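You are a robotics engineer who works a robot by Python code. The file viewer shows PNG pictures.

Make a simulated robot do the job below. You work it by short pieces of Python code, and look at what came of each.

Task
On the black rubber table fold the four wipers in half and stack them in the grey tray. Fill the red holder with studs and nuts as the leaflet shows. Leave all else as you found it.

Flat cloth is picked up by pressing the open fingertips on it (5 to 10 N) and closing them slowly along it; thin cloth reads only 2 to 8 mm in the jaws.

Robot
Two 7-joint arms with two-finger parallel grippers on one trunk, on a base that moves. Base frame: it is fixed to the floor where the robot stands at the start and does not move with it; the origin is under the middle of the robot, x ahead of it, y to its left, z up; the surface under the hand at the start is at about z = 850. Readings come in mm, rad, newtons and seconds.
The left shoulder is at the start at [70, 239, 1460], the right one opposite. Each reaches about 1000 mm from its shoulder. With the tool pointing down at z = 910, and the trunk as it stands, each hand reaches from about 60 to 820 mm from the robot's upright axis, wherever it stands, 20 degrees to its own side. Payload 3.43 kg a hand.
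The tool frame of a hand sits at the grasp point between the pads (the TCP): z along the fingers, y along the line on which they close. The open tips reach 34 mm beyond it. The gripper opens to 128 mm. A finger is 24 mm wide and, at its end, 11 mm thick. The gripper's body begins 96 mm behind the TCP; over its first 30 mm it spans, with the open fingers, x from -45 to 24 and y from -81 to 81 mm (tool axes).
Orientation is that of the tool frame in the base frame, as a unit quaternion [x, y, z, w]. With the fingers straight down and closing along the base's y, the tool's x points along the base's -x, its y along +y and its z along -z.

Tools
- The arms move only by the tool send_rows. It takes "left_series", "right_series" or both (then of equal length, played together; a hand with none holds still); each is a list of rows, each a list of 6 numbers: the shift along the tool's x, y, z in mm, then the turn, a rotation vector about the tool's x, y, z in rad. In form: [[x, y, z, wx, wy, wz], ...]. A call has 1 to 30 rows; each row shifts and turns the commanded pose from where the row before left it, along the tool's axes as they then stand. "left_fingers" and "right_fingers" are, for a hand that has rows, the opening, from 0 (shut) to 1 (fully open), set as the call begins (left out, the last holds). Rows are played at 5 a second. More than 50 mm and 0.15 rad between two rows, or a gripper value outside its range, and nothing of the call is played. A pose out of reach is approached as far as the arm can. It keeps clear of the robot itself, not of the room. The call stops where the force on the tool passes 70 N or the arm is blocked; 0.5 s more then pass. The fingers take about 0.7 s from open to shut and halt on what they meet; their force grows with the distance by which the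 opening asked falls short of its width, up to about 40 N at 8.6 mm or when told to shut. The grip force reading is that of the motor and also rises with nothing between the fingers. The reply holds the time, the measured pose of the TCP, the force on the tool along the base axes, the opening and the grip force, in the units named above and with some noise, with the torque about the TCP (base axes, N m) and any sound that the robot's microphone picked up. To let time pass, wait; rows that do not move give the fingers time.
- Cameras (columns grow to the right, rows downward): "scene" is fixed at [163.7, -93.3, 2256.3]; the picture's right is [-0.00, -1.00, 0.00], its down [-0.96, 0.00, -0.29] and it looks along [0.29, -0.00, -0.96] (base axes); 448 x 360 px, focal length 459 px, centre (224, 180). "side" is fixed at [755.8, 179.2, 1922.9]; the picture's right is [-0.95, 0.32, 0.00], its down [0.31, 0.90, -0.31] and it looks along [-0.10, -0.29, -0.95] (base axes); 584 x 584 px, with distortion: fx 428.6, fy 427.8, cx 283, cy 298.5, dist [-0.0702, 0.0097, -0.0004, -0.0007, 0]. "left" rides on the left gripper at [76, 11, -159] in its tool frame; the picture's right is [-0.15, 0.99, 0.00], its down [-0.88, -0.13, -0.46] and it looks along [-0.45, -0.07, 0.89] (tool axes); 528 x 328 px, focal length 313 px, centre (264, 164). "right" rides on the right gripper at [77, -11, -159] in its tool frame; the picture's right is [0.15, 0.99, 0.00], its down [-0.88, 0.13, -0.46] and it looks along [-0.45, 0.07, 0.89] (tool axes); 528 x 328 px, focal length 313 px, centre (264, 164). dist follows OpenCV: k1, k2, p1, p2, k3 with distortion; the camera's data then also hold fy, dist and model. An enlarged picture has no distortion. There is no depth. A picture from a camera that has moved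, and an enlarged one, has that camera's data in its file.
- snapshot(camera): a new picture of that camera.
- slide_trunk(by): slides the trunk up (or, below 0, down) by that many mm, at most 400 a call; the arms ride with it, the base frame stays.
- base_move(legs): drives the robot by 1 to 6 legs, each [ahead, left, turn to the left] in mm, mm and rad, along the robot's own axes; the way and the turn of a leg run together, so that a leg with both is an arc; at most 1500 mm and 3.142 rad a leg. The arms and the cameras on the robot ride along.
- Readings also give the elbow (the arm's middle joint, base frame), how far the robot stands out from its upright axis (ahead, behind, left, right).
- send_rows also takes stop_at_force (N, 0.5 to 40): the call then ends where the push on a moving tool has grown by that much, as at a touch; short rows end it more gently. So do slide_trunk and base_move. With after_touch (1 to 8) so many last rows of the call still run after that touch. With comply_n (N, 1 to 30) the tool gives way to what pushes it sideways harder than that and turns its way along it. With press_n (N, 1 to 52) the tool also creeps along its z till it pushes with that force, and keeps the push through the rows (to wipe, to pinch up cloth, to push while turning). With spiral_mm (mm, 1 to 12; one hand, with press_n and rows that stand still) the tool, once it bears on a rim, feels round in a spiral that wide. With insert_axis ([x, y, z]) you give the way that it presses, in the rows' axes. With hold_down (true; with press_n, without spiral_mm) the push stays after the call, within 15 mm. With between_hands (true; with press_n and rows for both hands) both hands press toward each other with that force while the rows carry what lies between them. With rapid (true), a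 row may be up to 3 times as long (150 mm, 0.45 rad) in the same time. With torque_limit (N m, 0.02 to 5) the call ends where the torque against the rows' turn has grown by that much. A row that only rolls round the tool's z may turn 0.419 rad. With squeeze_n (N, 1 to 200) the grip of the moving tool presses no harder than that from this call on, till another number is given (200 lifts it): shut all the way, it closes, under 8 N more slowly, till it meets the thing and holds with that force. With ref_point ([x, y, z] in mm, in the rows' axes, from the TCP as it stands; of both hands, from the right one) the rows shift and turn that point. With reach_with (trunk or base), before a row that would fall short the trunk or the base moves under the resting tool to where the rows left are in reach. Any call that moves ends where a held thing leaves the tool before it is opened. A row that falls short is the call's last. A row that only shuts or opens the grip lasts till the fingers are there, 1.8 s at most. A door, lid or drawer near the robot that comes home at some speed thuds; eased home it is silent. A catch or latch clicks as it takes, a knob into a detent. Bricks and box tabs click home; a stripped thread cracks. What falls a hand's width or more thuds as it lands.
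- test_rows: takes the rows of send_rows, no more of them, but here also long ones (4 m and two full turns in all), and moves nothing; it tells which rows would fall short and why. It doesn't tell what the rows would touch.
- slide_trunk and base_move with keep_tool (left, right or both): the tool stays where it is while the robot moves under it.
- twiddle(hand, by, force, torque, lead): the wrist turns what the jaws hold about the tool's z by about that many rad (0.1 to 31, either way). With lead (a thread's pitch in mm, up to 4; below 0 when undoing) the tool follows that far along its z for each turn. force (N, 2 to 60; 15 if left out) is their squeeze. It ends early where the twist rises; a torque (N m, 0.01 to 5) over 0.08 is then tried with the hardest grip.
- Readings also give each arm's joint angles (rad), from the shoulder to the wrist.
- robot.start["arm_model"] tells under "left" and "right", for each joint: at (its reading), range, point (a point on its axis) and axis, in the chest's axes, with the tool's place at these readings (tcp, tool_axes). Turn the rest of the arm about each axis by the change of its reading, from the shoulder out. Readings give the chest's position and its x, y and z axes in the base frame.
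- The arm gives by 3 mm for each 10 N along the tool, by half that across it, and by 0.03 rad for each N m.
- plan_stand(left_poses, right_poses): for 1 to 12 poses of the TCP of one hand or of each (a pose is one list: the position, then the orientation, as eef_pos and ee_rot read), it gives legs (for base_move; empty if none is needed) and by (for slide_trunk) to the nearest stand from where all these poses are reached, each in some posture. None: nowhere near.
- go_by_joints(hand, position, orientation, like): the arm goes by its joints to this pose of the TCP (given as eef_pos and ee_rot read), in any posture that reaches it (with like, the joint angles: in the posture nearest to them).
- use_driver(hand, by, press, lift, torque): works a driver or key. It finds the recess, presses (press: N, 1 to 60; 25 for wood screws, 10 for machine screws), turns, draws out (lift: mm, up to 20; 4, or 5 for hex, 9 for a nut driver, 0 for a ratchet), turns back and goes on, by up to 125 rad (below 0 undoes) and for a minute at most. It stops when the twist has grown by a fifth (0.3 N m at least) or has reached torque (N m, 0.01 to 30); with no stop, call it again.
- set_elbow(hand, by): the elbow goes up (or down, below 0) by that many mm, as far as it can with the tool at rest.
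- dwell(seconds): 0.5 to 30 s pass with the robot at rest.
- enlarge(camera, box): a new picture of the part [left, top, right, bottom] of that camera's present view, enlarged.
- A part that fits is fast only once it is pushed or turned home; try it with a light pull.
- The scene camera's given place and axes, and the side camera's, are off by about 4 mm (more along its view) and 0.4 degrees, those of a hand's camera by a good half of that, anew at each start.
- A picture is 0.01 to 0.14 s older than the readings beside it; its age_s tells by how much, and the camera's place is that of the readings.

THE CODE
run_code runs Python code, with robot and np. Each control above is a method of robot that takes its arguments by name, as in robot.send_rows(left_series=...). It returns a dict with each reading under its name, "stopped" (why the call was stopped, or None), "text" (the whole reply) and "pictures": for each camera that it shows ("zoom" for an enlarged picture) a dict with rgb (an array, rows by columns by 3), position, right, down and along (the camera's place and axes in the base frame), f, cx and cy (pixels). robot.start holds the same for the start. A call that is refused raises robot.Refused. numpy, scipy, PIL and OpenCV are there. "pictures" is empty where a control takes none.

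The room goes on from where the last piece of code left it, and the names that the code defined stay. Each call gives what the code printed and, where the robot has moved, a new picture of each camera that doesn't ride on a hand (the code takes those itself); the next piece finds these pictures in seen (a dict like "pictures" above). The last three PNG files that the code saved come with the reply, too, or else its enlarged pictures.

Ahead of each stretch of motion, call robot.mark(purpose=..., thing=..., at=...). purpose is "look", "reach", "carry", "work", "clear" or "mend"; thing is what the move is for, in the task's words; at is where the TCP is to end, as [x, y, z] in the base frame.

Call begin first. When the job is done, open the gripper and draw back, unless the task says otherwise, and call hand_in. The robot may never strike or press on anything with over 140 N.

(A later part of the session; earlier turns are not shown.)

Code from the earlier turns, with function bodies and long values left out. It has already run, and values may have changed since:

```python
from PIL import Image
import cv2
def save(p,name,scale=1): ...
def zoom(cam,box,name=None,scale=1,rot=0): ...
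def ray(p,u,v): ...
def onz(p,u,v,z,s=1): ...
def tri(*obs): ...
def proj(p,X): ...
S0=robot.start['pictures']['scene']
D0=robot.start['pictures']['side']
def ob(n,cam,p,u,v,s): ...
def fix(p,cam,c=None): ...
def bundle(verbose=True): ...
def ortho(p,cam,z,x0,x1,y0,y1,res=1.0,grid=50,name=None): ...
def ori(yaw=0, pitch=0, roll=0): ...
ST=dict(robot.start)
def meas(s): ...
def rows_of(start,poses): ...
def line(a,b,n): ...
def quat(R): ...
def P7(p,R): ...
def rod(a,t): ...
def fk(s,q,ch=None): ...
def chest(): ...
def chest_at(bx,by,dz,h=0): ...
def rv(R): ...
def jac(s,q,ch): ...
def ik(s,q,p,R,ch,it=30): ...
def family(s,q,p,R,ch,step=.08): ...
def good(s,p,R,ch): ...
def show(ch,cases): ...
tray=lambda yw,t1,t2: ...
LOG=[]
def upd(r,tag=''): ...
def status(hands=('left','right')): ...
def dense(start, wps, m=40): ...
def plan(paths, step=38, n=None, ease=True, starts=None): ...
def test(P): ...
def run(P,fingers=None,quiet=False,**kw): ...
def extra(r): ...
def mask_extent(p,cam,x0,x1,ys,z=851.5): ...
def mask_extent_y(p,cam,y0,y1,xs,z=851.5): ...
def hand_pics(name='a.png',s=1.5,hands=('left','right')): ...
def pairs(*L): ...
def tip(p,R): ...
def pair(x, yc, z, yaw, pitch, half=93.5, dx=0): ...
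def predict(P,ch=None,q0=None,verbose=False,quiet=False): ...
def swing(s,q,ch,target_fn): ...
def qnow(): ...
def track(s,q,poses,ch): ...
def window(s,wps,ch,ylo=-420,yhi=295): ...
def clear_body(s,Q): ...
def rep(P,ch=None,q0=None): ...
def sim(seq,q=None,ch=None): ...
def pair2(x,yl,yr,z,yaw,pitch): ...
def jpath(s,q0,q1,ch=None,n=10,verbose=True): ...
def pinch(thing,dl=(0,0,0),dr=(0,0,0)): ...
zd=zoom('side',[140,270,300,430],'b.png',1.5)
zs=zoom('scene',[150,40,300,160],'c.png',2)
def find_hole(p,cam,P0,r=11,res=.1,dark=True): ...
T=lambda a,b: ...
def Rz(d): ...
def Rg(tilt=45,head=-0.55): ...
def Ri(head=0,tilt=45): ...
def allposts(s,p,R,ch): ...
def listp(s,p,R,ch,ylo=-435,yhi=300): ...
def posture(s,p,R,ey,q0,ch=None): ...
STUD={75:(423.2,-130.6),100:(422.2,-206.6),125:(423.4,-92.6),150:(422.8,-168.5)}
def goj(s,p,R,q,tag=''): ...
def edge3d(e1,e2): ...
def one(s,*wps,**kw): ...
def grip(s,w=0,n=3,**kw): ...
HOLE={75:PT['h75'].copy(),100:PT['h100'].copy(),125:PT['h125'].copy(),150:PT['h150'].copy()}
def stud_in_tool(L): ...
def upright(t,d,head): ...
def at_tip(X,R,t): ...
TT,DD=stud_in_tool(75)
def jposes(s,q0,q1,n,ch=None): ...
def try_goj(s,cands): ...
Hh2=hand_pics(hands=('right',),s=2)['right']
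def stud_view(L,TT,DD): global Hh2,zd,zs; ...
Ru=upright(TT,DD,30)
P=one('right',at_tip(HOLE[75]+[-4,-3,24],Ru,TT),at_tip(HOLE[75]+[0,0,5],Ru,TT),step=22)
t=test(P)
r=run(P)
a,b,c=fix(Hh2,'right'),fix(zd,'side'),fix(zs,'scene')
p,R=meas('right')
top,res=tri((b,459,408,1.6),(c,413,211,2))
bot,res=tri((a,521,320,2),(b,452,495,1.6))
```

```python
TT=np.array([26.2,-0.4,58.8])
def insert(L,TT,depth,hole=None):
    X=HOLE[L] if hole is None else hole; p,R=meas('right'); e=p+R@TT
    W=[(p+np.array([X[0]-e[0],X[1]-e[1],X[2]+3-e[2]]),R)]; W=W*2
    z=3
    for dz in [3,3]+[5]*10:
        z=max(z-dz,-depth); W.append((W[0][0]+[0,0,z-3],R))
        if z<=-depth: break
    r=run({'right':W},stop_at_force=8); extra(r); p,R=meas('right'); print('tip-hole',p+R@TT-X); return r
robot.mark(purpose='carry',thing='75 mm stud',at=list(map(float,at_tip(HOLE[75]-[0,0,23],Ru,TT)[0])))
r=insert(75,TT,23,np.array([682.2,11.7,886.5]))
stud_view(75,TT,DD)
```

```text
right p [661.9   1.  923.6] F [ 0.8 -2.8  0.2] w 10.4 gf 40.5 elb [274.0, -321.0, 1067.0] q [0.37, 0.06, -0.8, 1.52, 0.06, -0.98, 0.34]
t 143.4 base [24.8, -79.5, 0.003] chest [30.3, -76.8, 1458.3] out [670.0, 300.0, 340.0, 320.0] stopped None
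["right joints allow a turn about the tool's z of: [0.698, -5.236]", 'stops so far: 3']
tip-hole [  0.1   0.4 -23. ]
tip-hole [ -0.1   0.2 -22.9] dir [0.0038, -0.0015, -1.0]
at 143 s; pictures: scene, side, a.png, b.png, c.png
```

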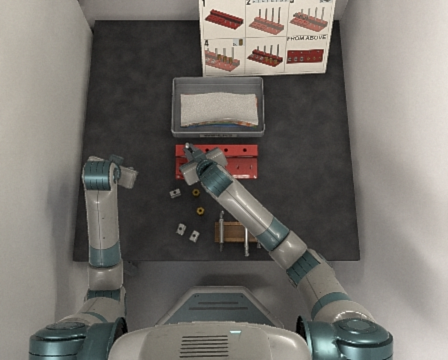

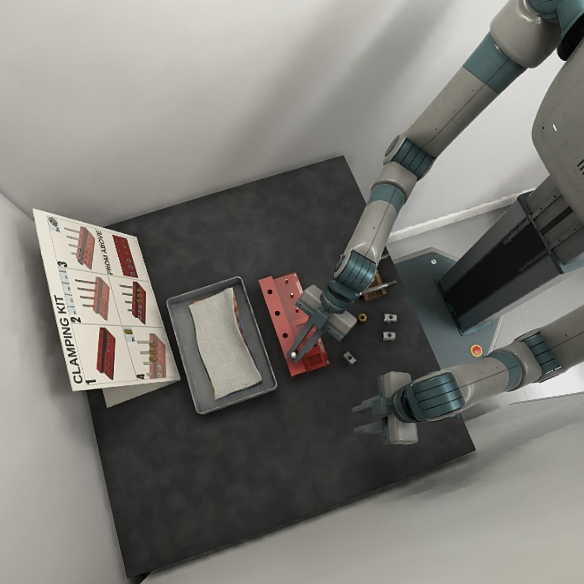

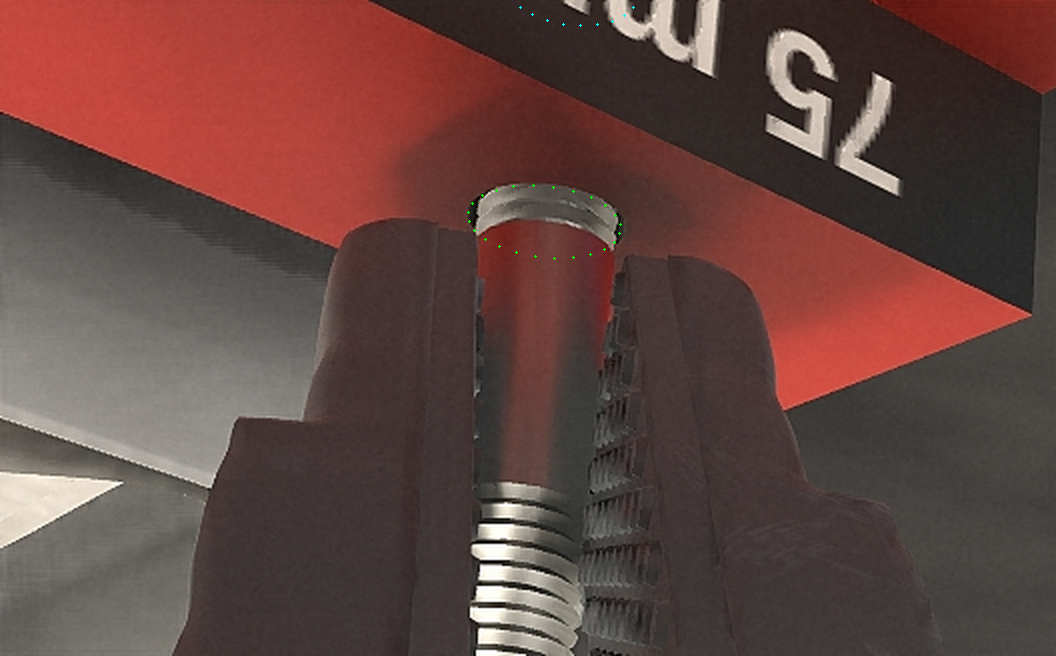

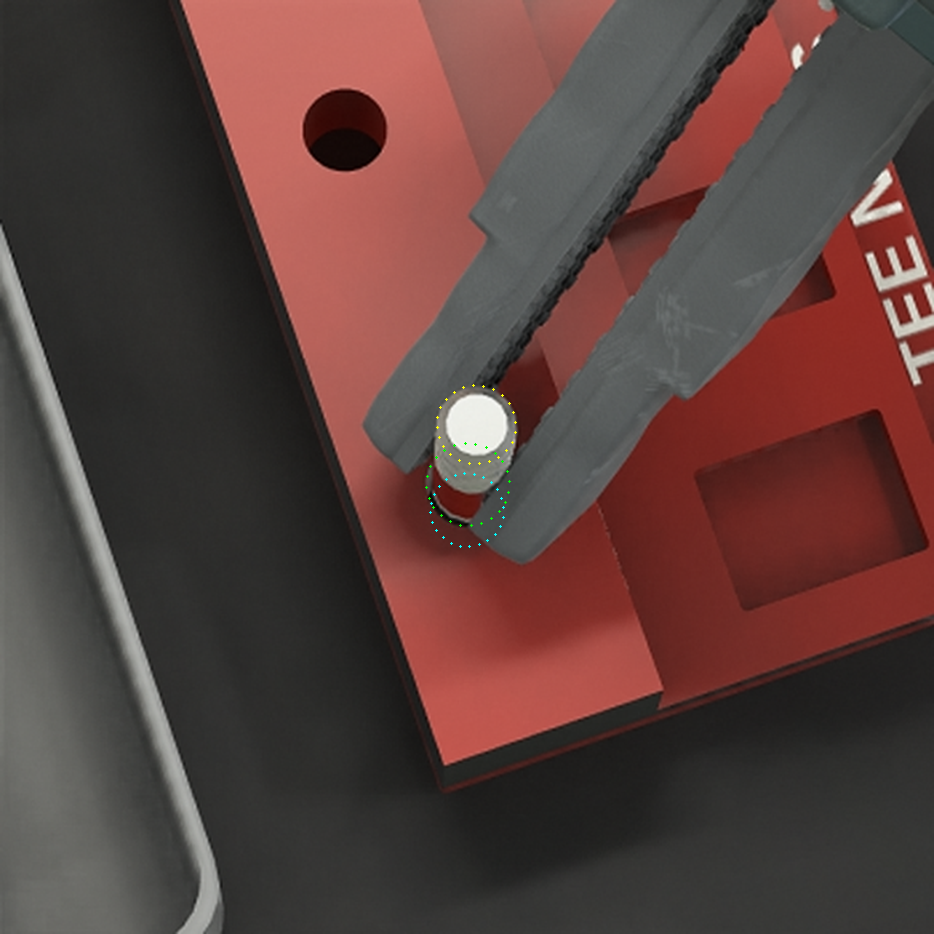

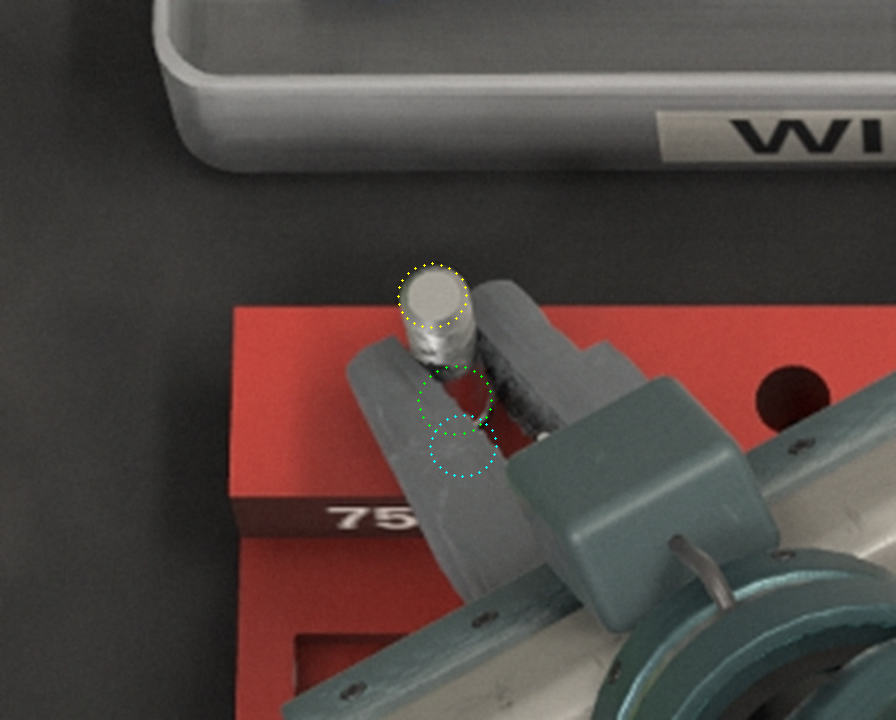

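```python
def release_back(s,w,back=50,up=12,thing=''):
    p,R=meas(s); P=one(s,(p-R[:,2]*back+[0,0,up],R),n=4); P={s:[(p,R)]*2+P[s]}; rep(P)
    robot.mark(purpose='clear',thing=thing,at=list(map(float,P[s][-1][0])))
    r=run(P,fingers={s:w}); extra(r); return r
r=release_back('right',25,thing='75 mm stud')
u=proj(fix(D0,'side'),HOLE[75]+[0,0,15])[0]; zd=zoom('side',[int(u[0])-30,int(u[1])-30,int(u[0])+30,int(u[1])+30],'b.png',1.6)
u=proj(fix(S0,'scene'),HOLE[75]+[0,0,15])[0]; zs=zoom('scene',[int(u[0])-25,int(u[1])-20,int(u[0])+25,int(u[1])+20],'c.png',2)
pg,Rgp=tip([423,-206.6,935],Rg()); qg=posture('right',pg,Rgp,-385,[-.4,.2,-.55,2.2,-.5,-1.1,-2.5]); print(np.round(qg,2).tolist()); jpath('right',ST['right_joint angles'],qg,n=8)
q=qnow(); q['right']=qg; _=sim([('down',{'right':[tip([425,-206.6,868],Rg())]})],q)
```

```text
right elb y -342.0 -319.0 z 1064.0 end [ 261.3 -341.9 1063.5] q [0.34, 0.12, -0.79, 1.73, 0.08, -1.14, 0.35] body 0.242 {}
right p [631.1 -17.2 970.3] F [ 0.8 -2.9  0.4] w 24.4 gf 0.1 elb [262.0, -346.0, 1064.0] q [0.34, 0.12, -0.8, 1.74, 0.08, -1.14, 0.36]
t 145.4 base [24.8, -79.5, 0.003] chest [29.8, -77.1, 1458.8] out [640.0, 300.0, 340.0, 340.0] stopped None
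["right joints allow a turn about the tool's z of: [0.873, -5.236]", 'stops so far: 3']
[-0.41, 0.2, -0.55, 2.31, -0.48, -1.2, -2.54]
  tip [648.9  -4.3 949.9] elb [ 261.5 -344.5 1064.4] hand y -131.0 29.0 zmin 1008.0 body 0.29 j6 -1.14
  tip [621.8 -21.9 939.2] elb [ 224.3 -349.5 1051.2] hand y -166.0 8.0 zmin 993.0 body 0.30 j6 -1.15
  tip [594.5 -42.  930.9] elb [ 186.1 -354.6 1041.4] hand y -194.0 -23.0 zmin 970.0 body 0.31 j6 -1.16
  tip [566.9 -64.7 925. ] elb [ 147.2 -359.7 1035.3] hand y -213.0 -58.0 zmin 957.0 body 0.32 j6 -1.16
  tip [538.9 -89.5 921.5] elb [ 107.9 -364.8 1032.9] hand y -231.0 -76.0 zmin 954.0 body 0.33 j6 -1.17
  tip [ 510.5 -116.4  920.6] elb [  68.6 -369.9 1034.2] hand y -248.0 -79.0 zmin 952.0 body 0.34 j6 -1.18
  tip [ 481.7 -145.1  922.4] elb [  29.6 -375.  1039.1] hand y -254.0 -84.0 zmin 960.0 body 0.35 j6 -1.19
  tip [ 452.5 -175.3  927.1] elb [  -8.8 -380.1 1047.7] hand y -267.0 -99.0 zmin 980.0 body 0.36 j6 -1.19
  tip [ 423.  -206.6  935. ] elb [ -46.1 -385.2 1059.8] hand y -287.0 -125.0 zmin 1004.0 body 0.37 j6 -1.20
down
right elb y -389.0 -387.0 z 1061.0 end [ -50.4 -388.1 1061.9] q [-0.42, 0.21, -0.53, 2.12, -0.51, -1.01, -2.45] body 0.376 {'j4': 0.25}
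at 145 s; pictures: scene, side, b.png, c.png
```

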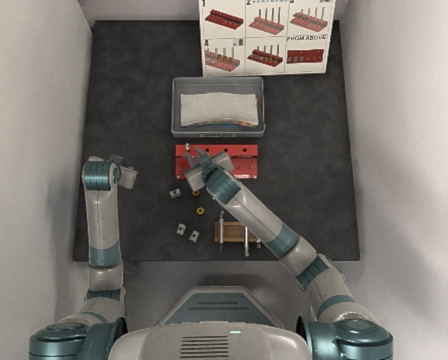

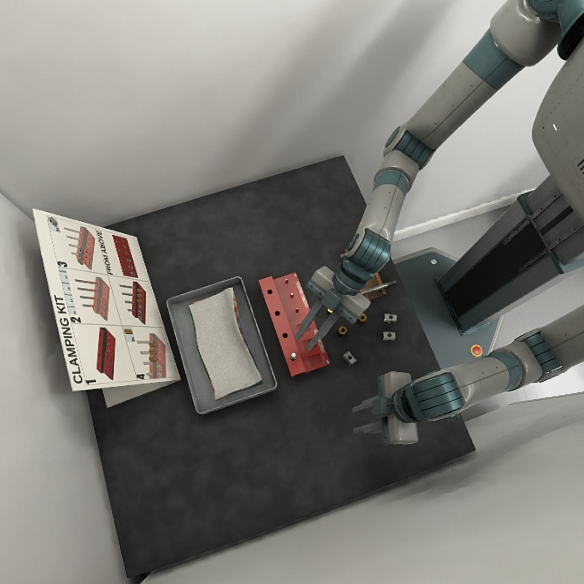

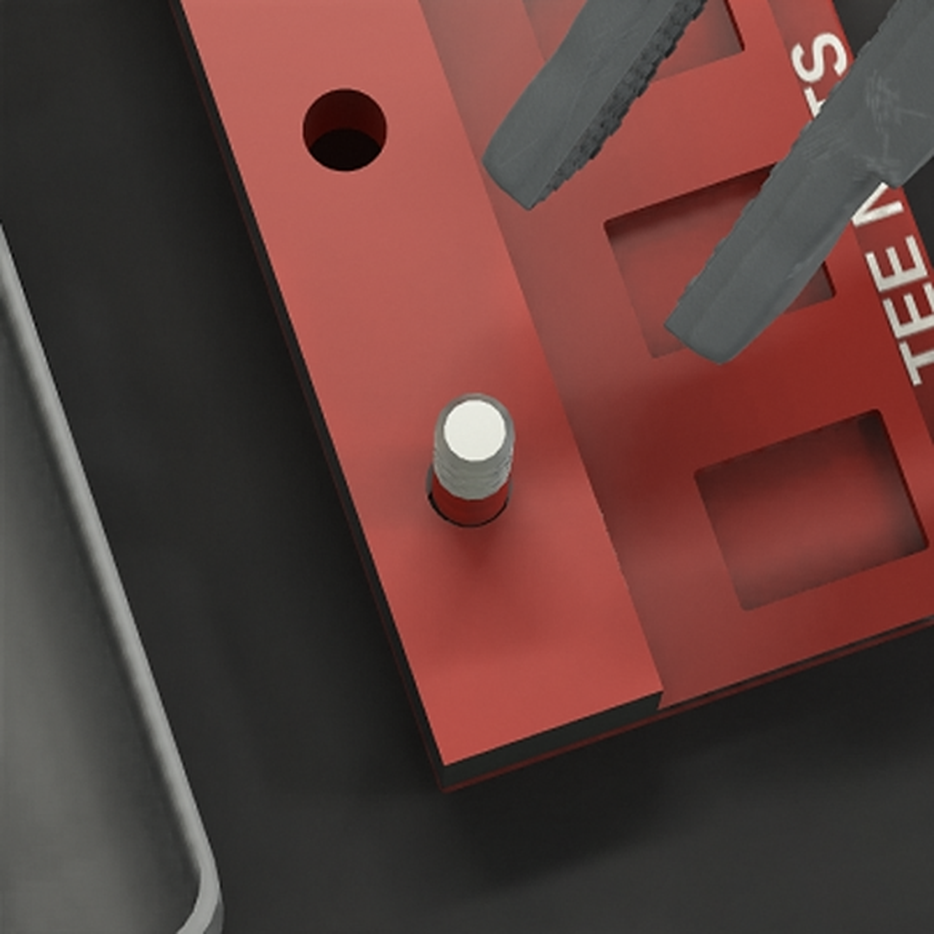

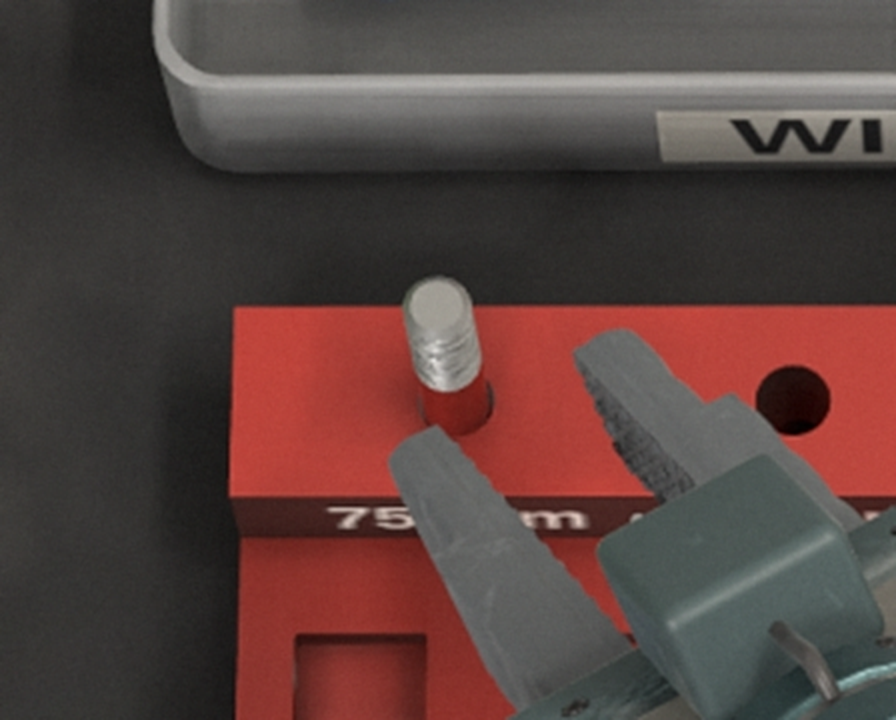

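```python
print('75 top',tri((fix(zd,'side'),475,431,1.6),(fix(zs,'scene'),438,304,2)))
def goto_stud(L,ey,qlike):
    y=STUD[L][1]; pg,Rgp=tip([423,y,935],Rg()); qg=posture('right',pg,Rgp,ey,qlike); print(np.round(qg,2).tolist())
    robot.mark(purpose='reach',thing='%d mm stud'%L,at=list(map(float,tip([425,y,868],Rg())[0])))
    goj('right',pg,Rgp,qg)
    P=one('right',tip([425.5,y,867.5],Rg()),step=20); rep(P); t=test(P); assert 'every row' in t
    r=run(P,fingers={'right':25}); extra(r)
    Hn=hand_pics(hands=('right',),s=2)['right']; ortho(Hn,'right',870.3,335,505,-235,-55,0.2,10,'b.png')
    p,R=meas('right'); print('tips',p+34*R[:,2])
goto_stud(100,-385,qg)
```

```text
75 top (array([682.3,  11.9, 933.6]), [0.3, 0.3])
[-0.41, 0.2, -0.55, 2.31, -0.48, -1.2, -2.54]
right p [ 398.8 -206.7  959.7] F [ 0.6 -2.6 -0.3] w 24.4 gf 0.0 elb [-39.0, -398.0, 1060.0] q [-0.39, 0.23, -0.59, 2.32, -0.5, -1.23, -2.5]
t 149.8 base [24.8, -79.5, 0.003] chest [28.1, -77.5, 1458.8] out [590.0, 300.0, 340.0, 400.0] stopped None
['stops so far: 3']
right elb y -401.0 -398.0 z 1059.0 end [ -41.5 -400.  1060.4] q [-0.39, 0.24, -0.57, 2.12, -0.52, -1.04, -2.4] body 0.403 {'j4': 0.22}
test: every row is in reach
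right p [ 401.4 -206.5  891.3] F [ 0.4 -2.5 -0.4] w 24.4 gf 0.0 elb [-42.0, -402.0, 1062.0] q [-0.4, 0.24, -0.57, 2.12, -0.53, -1.03, -2.4]
t 152.0 base [24.8, -79.5, 0.003] chest [28.2, -77.5, 1459.1] out [590.0, 300.0, 340.0, 400.0] stopped None
["right joints allow a turn about the tool's z of: [1.047, -2.269]", 'stops so far: 3']
tips [ 425.4 -206.6  867.2]
at 152 s; pictures: scene, side, a.png, b.png
```

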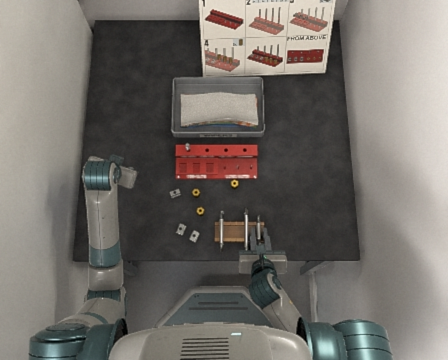

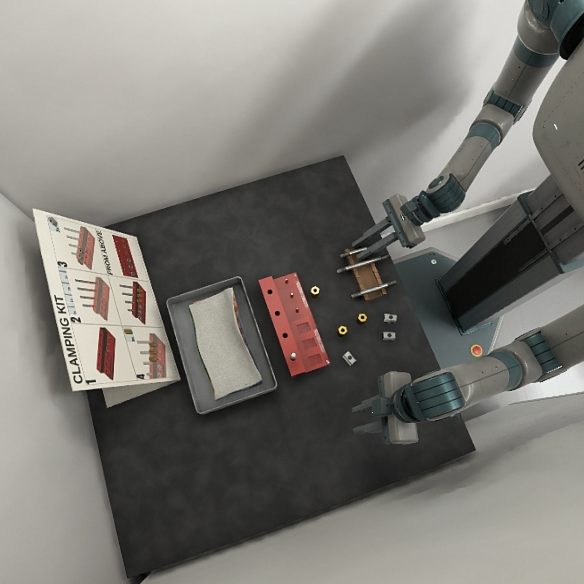

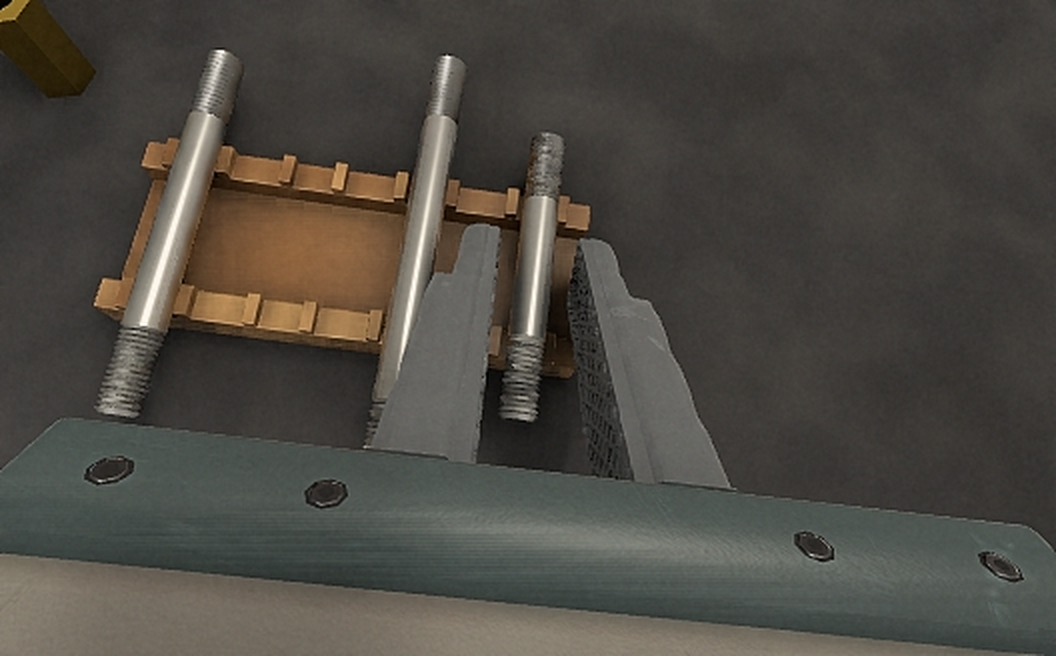

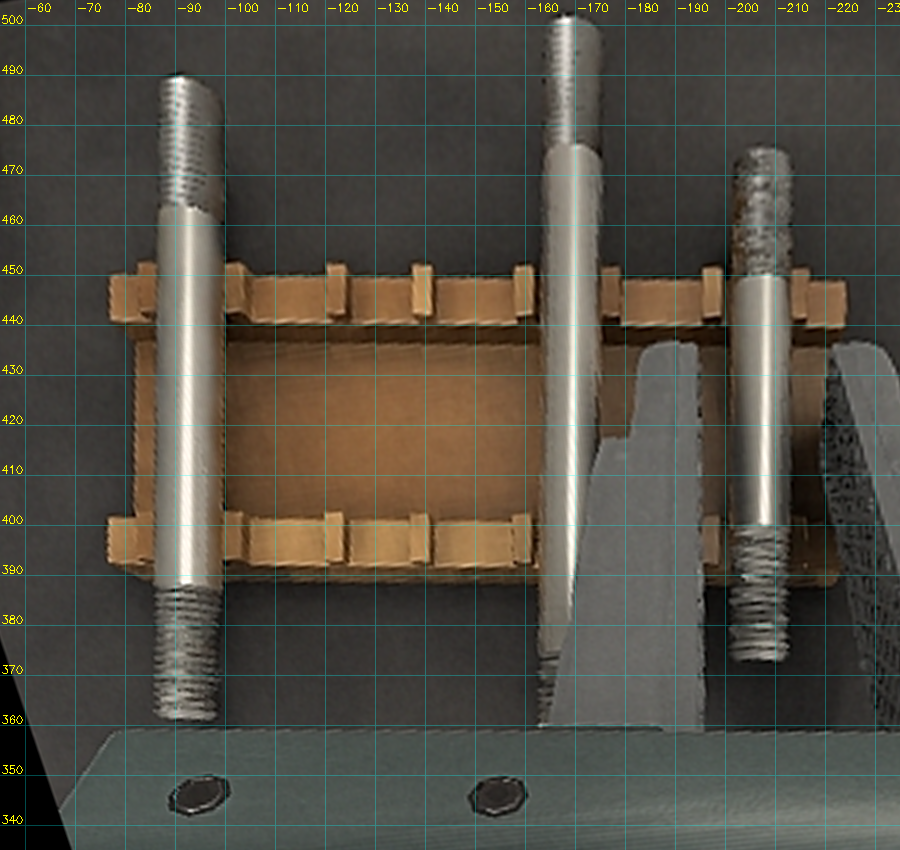

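```python
zn_d=zoom('side',[285,265,405,385],'a.png',1.6); zn_s=zoom('scene',[160,160,260,250],'b.png',2)
for tag,l in LOG[-8:]: print(l['time_s'],l['right_eef_pos'],l['right_force'],[x for x in l['text'].split('\n') if not any(x.startswith(k) for k in('left_','right_','time_s','chest','robot x','stands','trunk','right joints'))])
```

```text
132.6 [400.3, -130.0, 893.3] [0.4, -3.1, 1.3] ['stops so far: 3']
134.4 [408.0, -130.3, 969.0] [0.4, -2.9, -1.4] ['stops so far: 3']
138.7 [612.0, -10.2, 991.5] [0.4, -2.8, -0.9] ['stops so far: 3']
141.3 [665.6, 2.4, 952.0] [0.6, -2.7, 0.3] ['stops so far: 3']
143.4 [661.9, 1.0, 923.6] [0.8, -2.8, 0.2] ['stops so far: 3']
145.4 [631.1, -17.2, 970.3] [0.8, -2.9, 0.4] ['stops so far: 3']
149.8 [398.8, -206.7, 959.7] [0.6, -2.6, -0.3] ['stops so far: 3']
152.0 [401.4, -206.5, 891.3] [0.4, -2.5, -0.4] ['stops so far: 3']
at 152 s; pictures: a.png, b.png
```

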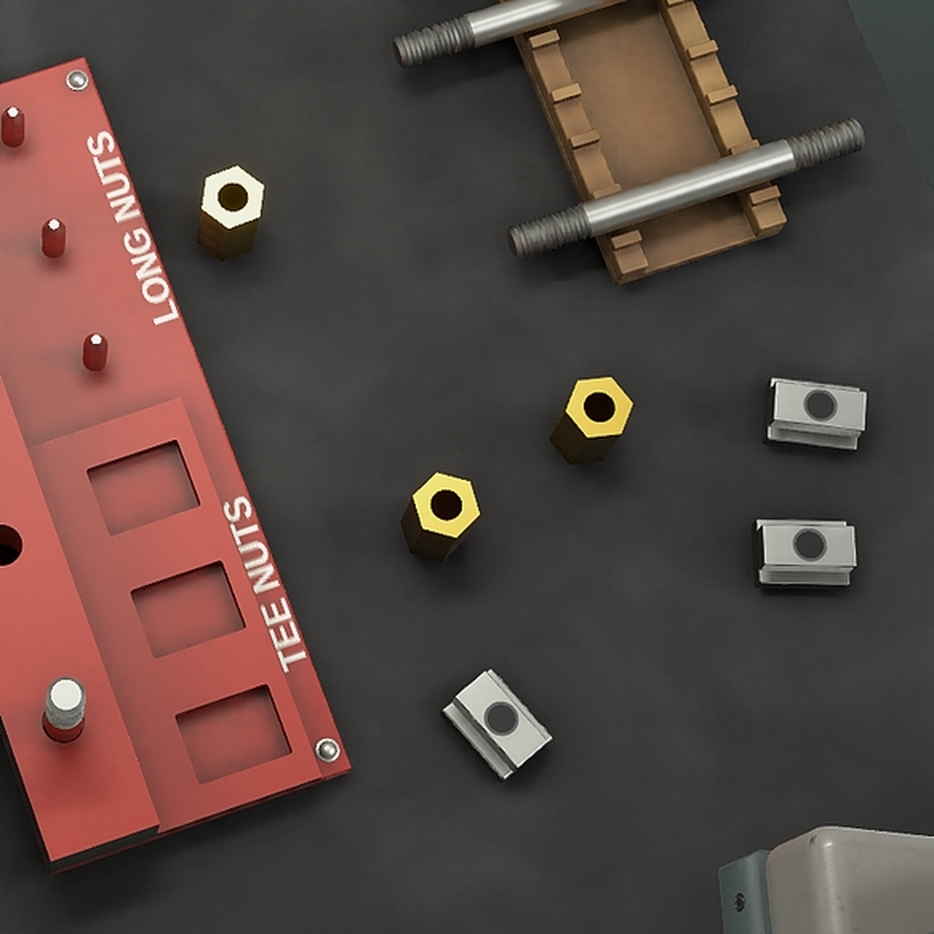

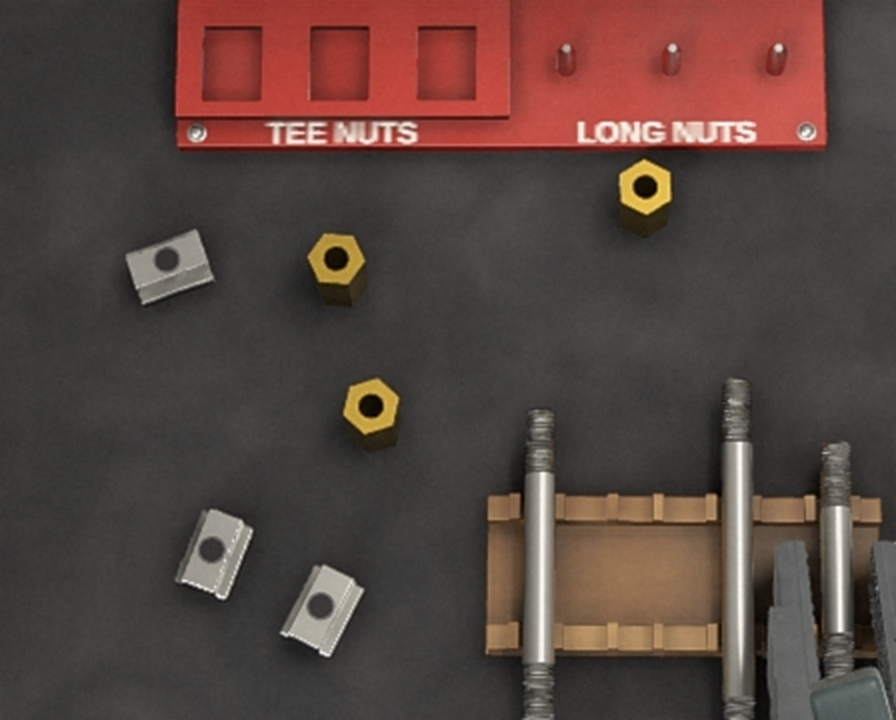

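```python
def stud_in_tool(L):
    p,R=meas('right'); d=Rz(-0.55)@np.array([1.,0,0]); e=np.array([*STUD[L],870.3])+d*(L/2-0.3)
    t=R.T@(e-p); t[1]=-0.4; dd=R.T@d; dd[1]=0
    return t,dd/np.linalg.norm(dd)
def take_stud(L,head,ey,zl=945,qlike=(.35,.1,-.7,1.7,.1,-1.2,.2)):
    global TT,DD,Ru
    r=grip('right',0,3,squeeze_n=200); assert 9<ST['right_gripper_width']<12.5
    TT,DD=stud_in_tool(L); Ru=upright(TT,DD,head); print(TT,np.round(DD,4).tolist())
    robot.mark(purpose='carry',thing='%d mm stud'%L,at=list(map(float,at_tip(HOLE[L]-[0,0,27],Ru,TT)[0])))
    P=one('right',tip([432,STUD[L][1],zl],Rg()),step=26); rep(P); r=run(P); extra(r)
    p,_=at_tip(HOLE[L]+[-8,-6,60],Ru,TT); qh=posture('right',p,Ru,ey,qlike); q0=np.array(ST['right_joint angles']); print(np.round(qh,2).tolist())
    for u in np.linspace(0,1,9):
        f=fk('right',q0*(1-u)+qh*u,chest()); print('  ',(f[0]+f[1]@TT).round(),(f[0]+f[1]@(TT-L*DD)).round(),f[2][3].round())
    return q0,qh
q0,qh=take_stud(100,32,-365)
```

```text
right p [ 402.  -206.2  890.9] F [ 0.  -2.5 -0.6] w 10.6 gf 39.8 elb [-42.0, -402.0, 1062.0] q [-0.4, 0.24, -0.57, 2.12, -0.52, -1.04, -2.4]
t 153.0 base [24.8, -79.5, 0.003] chest [28.2, -77.5, 1459.1] out [590.0, 300.0, 340.0, 400.0] stopped None
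["right joints allow a turn about the tool's z of: [1.047, -2.269]", 'stops so far: 3']
[35.1 -0.4 63.9] [0.7099, 0.0, 0.7043]
right elb y -401.0 -395.0 z 1055.0 end [ -26.3 -395.4 1055. ] q [-0.36, 0.23, -0.58, 2.33, -0.46, -1.26, -2.52] body 0.397 {'j4': 0.19}
right p [ 407.2 -205.9  969.2] F [ 0.6 -2.2 -1.3] w 10.6 gf 40.5 elb [-31.0, -394.0, 1056.0] q [-0.37, 0.22, -0.58, 2.34, -0.48, -1.25, -2.52]
t 155.0 base [24.8, -79.5, 0.003] chest [28.2, -77.4, 1458.4] out [590.0, 300.0, 340.0, 400.0] stopped None
["right joints allow a turn about the tool's z of: [1.047, -2.269]", 'stops so far: 3']
[0.37, 0.16, -0.66, 1.81, 0.24, -1.22, 0.2]
   [ 473. -206.  951.] [ 373. -205.  950.] [ -33. -393. 1056.]
   [ 504. -193.  941.] [ 406. -172.  945.] [   5. -390. 1045.]
   [ 533. -179.  932.] [ 441. -142.  947.] [  43. -386. 1038.]
   [ 560. -164.  924.] [ 479. -115.  956.] [  83. -383. 1035.]
   [ 585. -147.  918.] [518. -93. 969.] [ 122. -379. 1035.]
   [ 608. -127.  916.] [558. -77. 986.] [ 161. -376. 1039.]
   [ 631. -105.  920.] [ 598.  -65. 1005.] [ 200. -372. 1047.]
   [653. -80. 929.] [ 637.  -58. 1026.] [ 238. -369. 1058.]
   [674. -54. 946.] [ 674.  -54. 1046.] [ 275. -365. 1073.]
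at 155 s; pictures: scene, side
```

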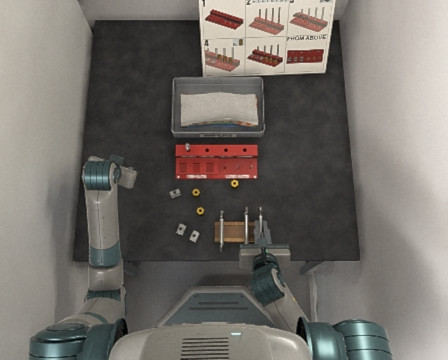

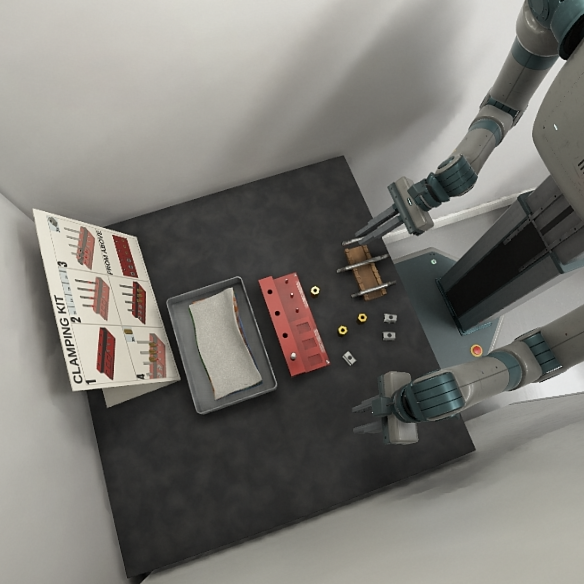

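```python
def carry_stud(L,ey,qlike,dz=75):
    p,_=at_tip(HOLE[L]+[-8,-6,dz],Ru,TT); qh=posture('right',p,Ru,ey,qlike); q0=np.array(ST['right_joint angles']); C=[]
    for u in(1,.9,.8,.7):
        q=q0*(1-u)+qh*u; pp,R=fk('right',q,chest())[:2]; C.append((pp,R,q))
    r=try_goj('right',C); assert r is not None and not r['stopped']
    P=one('right',at_tip(HOLE[L]+[-2,-2,28],Ru,TT),at_tip(HOLE[L]+[0,0,5],Ru,TT),step=24); rep(P); t=test(P); assert 'every row' in t
    r=run(P); extra(r); stud_view(L,TT,DD)
carry_stud(100,-365,qh)
```

```text
refused [ 656.6  -64.8 1031.3] it found no way there; nothing moved
right p [ 633.8  -75.6 1014.2] F [ 0.3 -3.2 -0.7] w 10.6 gf 40.1 elb [251.0, -368.0, 1061.0] q [0.31, 0.17, -0.65, 1.91, 0.16, -1.27, -0.06]
t 159.8 base [24.8, -79.5, 0.003] chest [30.0, -77.2, 1458.4] out [640.0, 300.0, 340.0, 360.0] stopped None
['stops so far: 3']
went [ 633.3  -76.1 1014.3]
right elb y -363.0 -328.0 z 1057.0 end [ 245.4 -328.3 1056.7] q [0.29, 0.07, -0.56, 1.67, 0.19, -1.09, 0.04] body 0.242 {}
test: every row is in reach
right p [664.6 -59.  961.3] F [ 0.8 -2.9  0.1] w 10.6 gf 39.6 elb [243.0, -330.0, 1055.0] q [0.28, 0.07, -0.56, 1.69, 0.18, -1.09, 0.05]
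t 161.9 base [24.8, -79.5, 0.003] chest [30.2, -77.0, 1458.4] out [680.0, 300.0, 340.0, 320.0] stopped None
["right joints allow a turn about the tool's z of: [0.698, -5.236]", 'stops so far: 3']
tip-hole [ 0.  -0.2  5. ] dir [0.0013, -0.0009, -1.0]
at 162 s; pictures: scene, side, a.png, b.png, c.png
```

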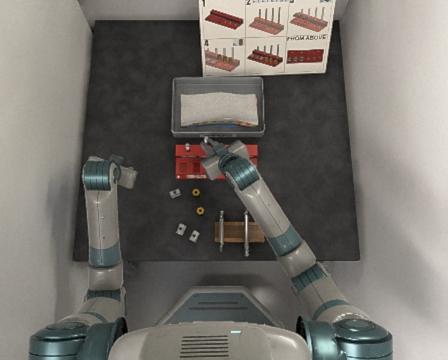

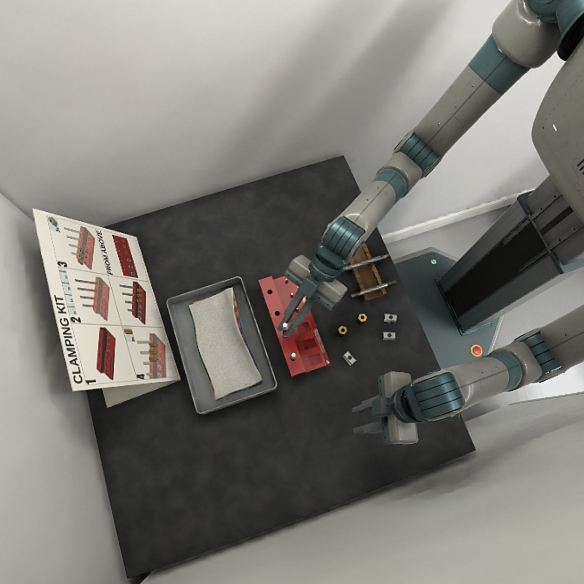

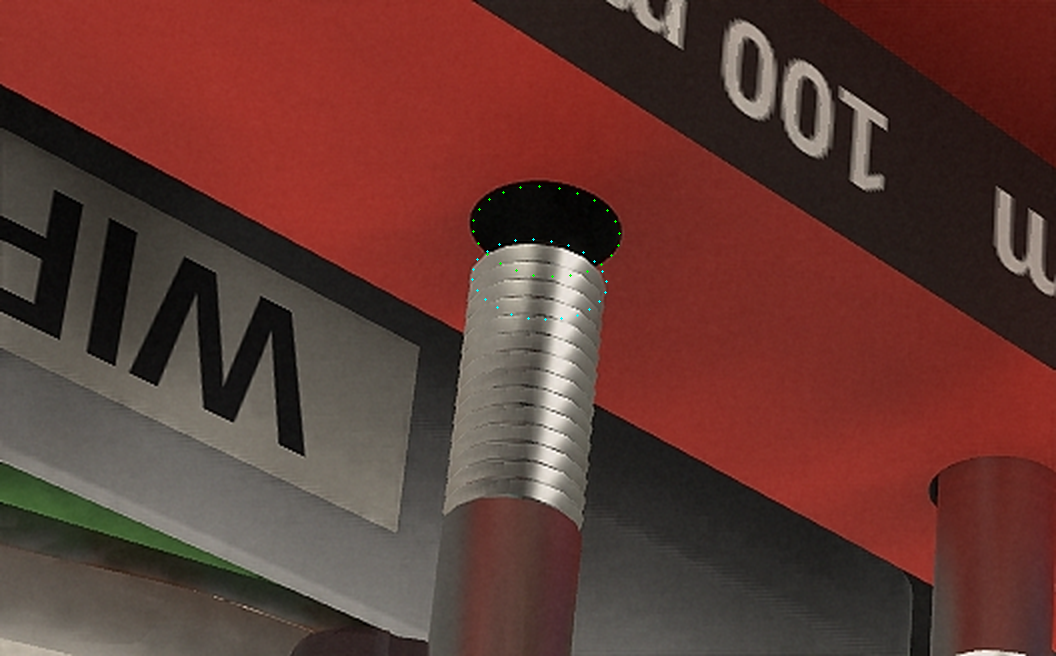

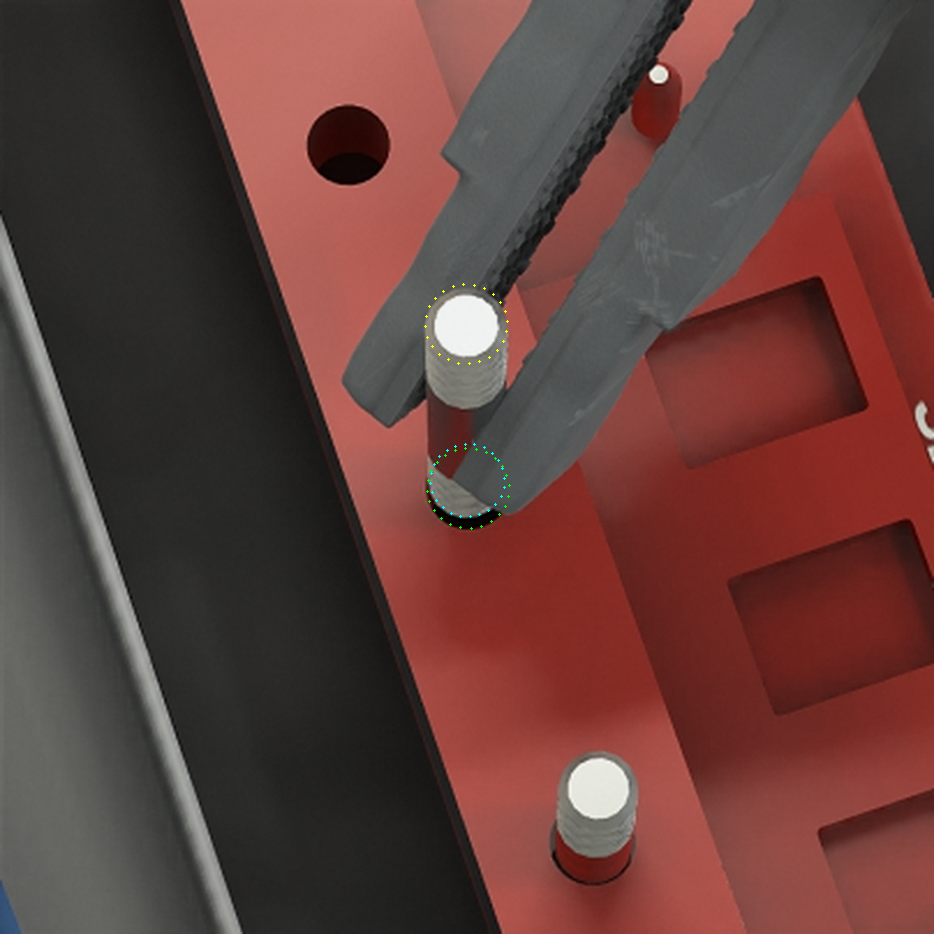

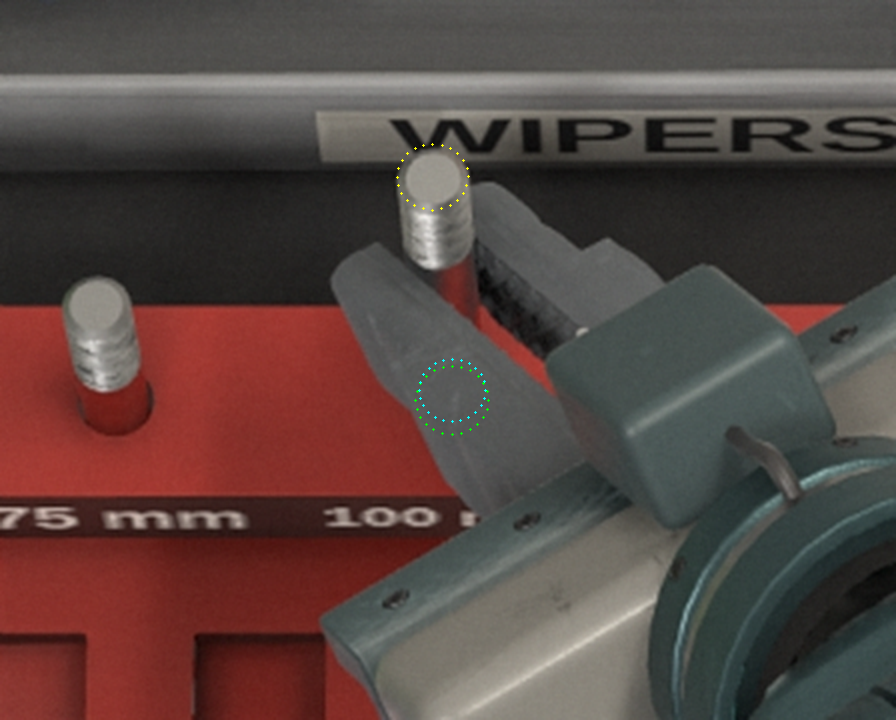

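```python
r=insert(100,TT,27,HOLE[100]+[-0.2,-0.2,0])
p,R=meas('right'); assert (p+R@TT-HOLE[100])[2]<-24
r=release_back('right',25,back=50,up=18,thing='100 mm stud')
pg,Rgp=tip([423,-92.6,935],Rg()); qg=posture('right',pg,Rgp,-385,[-.1,.22,-1.0,2.1,-.67,-1.4,-2.1]); print(np.round(qg,2).tolist()); jpath('right',ST['right_joint angles'],qg,n=8)
```

```text
right p [664.3 -58.8 929.6] F [ 0.7 -2.5  0.7] w 10.6 gf 39.8 elb [237.0, -330.0, 1053.0] q [0.27, 0.07, -0.57, 1.61, 0.18, -1.0, 0.04]
t 164.5 base [24.8, -79.5, 0.003] chest [30.1, -77.0, 1458.4] out [670.0, 300.0, 340.0, 320.0] stopped None
["right joints allow a turn about the tool's z of: [0.698, -5.236]", 'stops so far: 3']
tip-hole [ -0.1   0.2 -26.7]
right elb y -349.0 -328.0 z 1051.0 end [ 224.1 -348.5 1050.5] q [0.24, 0.12, -0.55, 1.82, 0.2, -1.17, 0.06] body 0.242 {}
right p [634.  -78.5 982.6] F [ 0.9 -2.5  0.5] w 24.6 gf 0.0 elb [222.0, -350.0, 1049.0] q [0.23, 0.12, -0.55, 1.84, 0.19, -1.18, 0.06]
t 166.6 base [24.8, -79.5, 0.003] chest [30.0, -77.1, 1458.4] out [650.0, 300.0, 340.0, 340.0] stopped None
["right joints allow a turn about the tool's z of: [0.698, -5.236]", 'stops so far: 3']
[-0.05, 0.23, -1.09, 2.17, -0.63, -1.55, -2.13]
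  tip [651.3 -65.  962.1] elb [ 221.3 -348.8 1049.7] hand y -197.0 -36.0 zmin 1019.0 body 0.29 j6 -1.18
  tip [622.5 -66.6 945.6] elb [ 205.6 -352.9 1045.5] hand y -212.0 -37.0 zmin 1003.0 body 0.30 j6 -1.22
  tip [593.8 -69.1 933.2] elb [ 189.7 -357.1 1042. ] hand y -216.0 -49.0 zmin 981.0 body 0.32 j6 -1.27
  tip [565.1 -72.2 924.7] elb [ 173.5 -361.3 1039.1] hand y -209.0 -55.0 zmin 969.0 body 0.33 j6 -1.32
  tip [536.6 -75.7 920. ] elb [ 157.2 -365.7 1036.9] hand y -206.0 -51.0 zmin 966.0 body 0.34 j6 -1.36
  tip [508.1 -79.5 918.9] elb [ 140.7 -370.1 1035.4] hand y -197.0 -27.0 zmin 963.0 body 0.36 j6 -1.41
  tip [479.6 -83.5 921.2] elb [ 124.  -374.7 1034.6] hand y -178.0 -12.0 zmin 971.0 body 0.37 j6 -1.46
  tip [451.3 -87.8 926.7] elb [ 107.3 -379.3 1034.4] hand y -175.0 -6.0 zmin 987.0 body 0.38 j6 -1.50
  tip [423.  -92.7 935. ] elb [  90.6 -384.1 1035. ] hand y -173.0 -11.0 zmin 1004.0 body 0.40 j6 -1.55
at 167 s; pictures: scene, side
```

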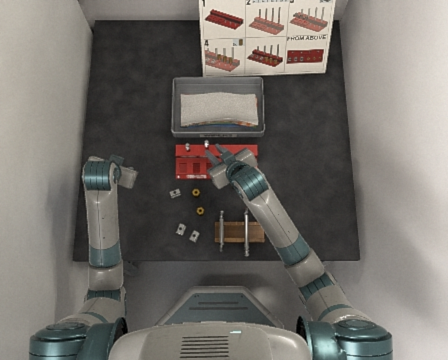

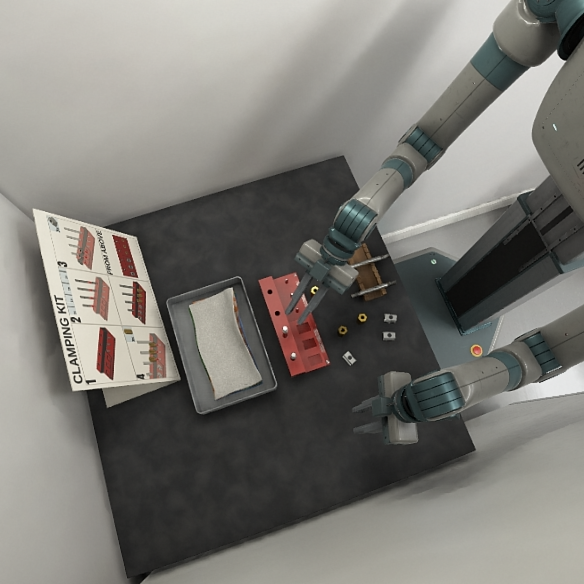

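```python
def goto_stud(L,ey,qlike,zh=965):
    y=STUD[L][1]; pg,Rgp=tip([423,y,zh],Rg()); qg=posture('right',pg,Rgp,ey,qlike); print(np.round(qg,2).tolist())
    q0=np.array(ST['right_joint angles']); print('lowest tip',min((lambda f:(f[0]+34*f[1][:,2])[2])(fk('right',q0*(1-u)+qg*u,chest())) for u in np.linspace(0,1,17)))
    robot.mark(purpose='reach',thing='%d mm stud'%L,at=list(map(float,tip([425,y,868],Rg())[0])))
    r=goj('right',pg,Rgp,qg); assert not r['stopped']
    Hn=robot.snapshot(camera='right')['pictures']['right']; im=ortho(Hn,'right',871,335,505,-235,-55,0.2,10,'b.png')
    prof=ortho(Hn,'right',871,410,436,y-14,y+14,0.2,0).astype(float); sat=(prof[...,0]-prof[...,2]).mean(0); yy=np.arange(y+14,y-14,-.2)-.1
    print('stud y seen',yy[(sat<np.percentile(sat,75)*.6)&(np.abs(yy-y)<9)].mean())
    P=one('right',tip([425.5,y,867.5],Rg()),step=24); rep(P); t=test(P); assert 'every row' in t
    r=run(P,fingers={'right':25},); extra(r)
    Hn=hand_pics(hands=('right',),s=2)['right']
    p,R=meas('right'); print('tips',p+34*R[:,2])
goto_stud(125,-378,qg)
```

```text
[-0.02, 0.21, -1.1, 2.24, -0.62, -1.64, -2.17]
lowest tip 937.0605306192155
right p [399.2 -91.7 988.8] F [ 0.7 -2.7 -0.9] w 24.6 gf 0.1 elb [104.0, -379.0, 1034.0] q [-0.02, 0.22, -1.12, 2.24, -0.63, -1.65, -2.16]
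t 170.2 base [24.8, -79.5, 0.003] chest [28.7, -77.1, 1459.1] out [590.0, 300.0, 340.0, 380.0] stopped None
['stops so far: 3']
stud y seen -92.60000000000016
right elb y -397.0 -381.0 z 1035.0 end [  92.8 -397.1 1038.1] q [-0.04, 0.26, -1.11, 1.98, -0.64, -1.4, -1.98] body 0.390 {'j4': 0.3}
test: every row is in reach
right p [401.  -92.5 891.6] F [ 0.2 -2.8 -0.7] w 24.6 gf 0.1 elb [94.0, -399.0, 1038.0] q [-0.04, 0.26, -1.12, 1.99, -0.64, -1.4, -1.98]
t 172.2 base [24.8, -79.5, 0.003] chest [28.7, -77.2, 1459.1] out [590.0, 300.0, 340.0, 400.0] stopped None
["right joints allow a turn about the tool's z of: [1.92, -2.443]", 'stops so far: 3']
tips [425.  -92.7 867.5]
at 172 s; pictures: scene, side, b.png, a.png
```

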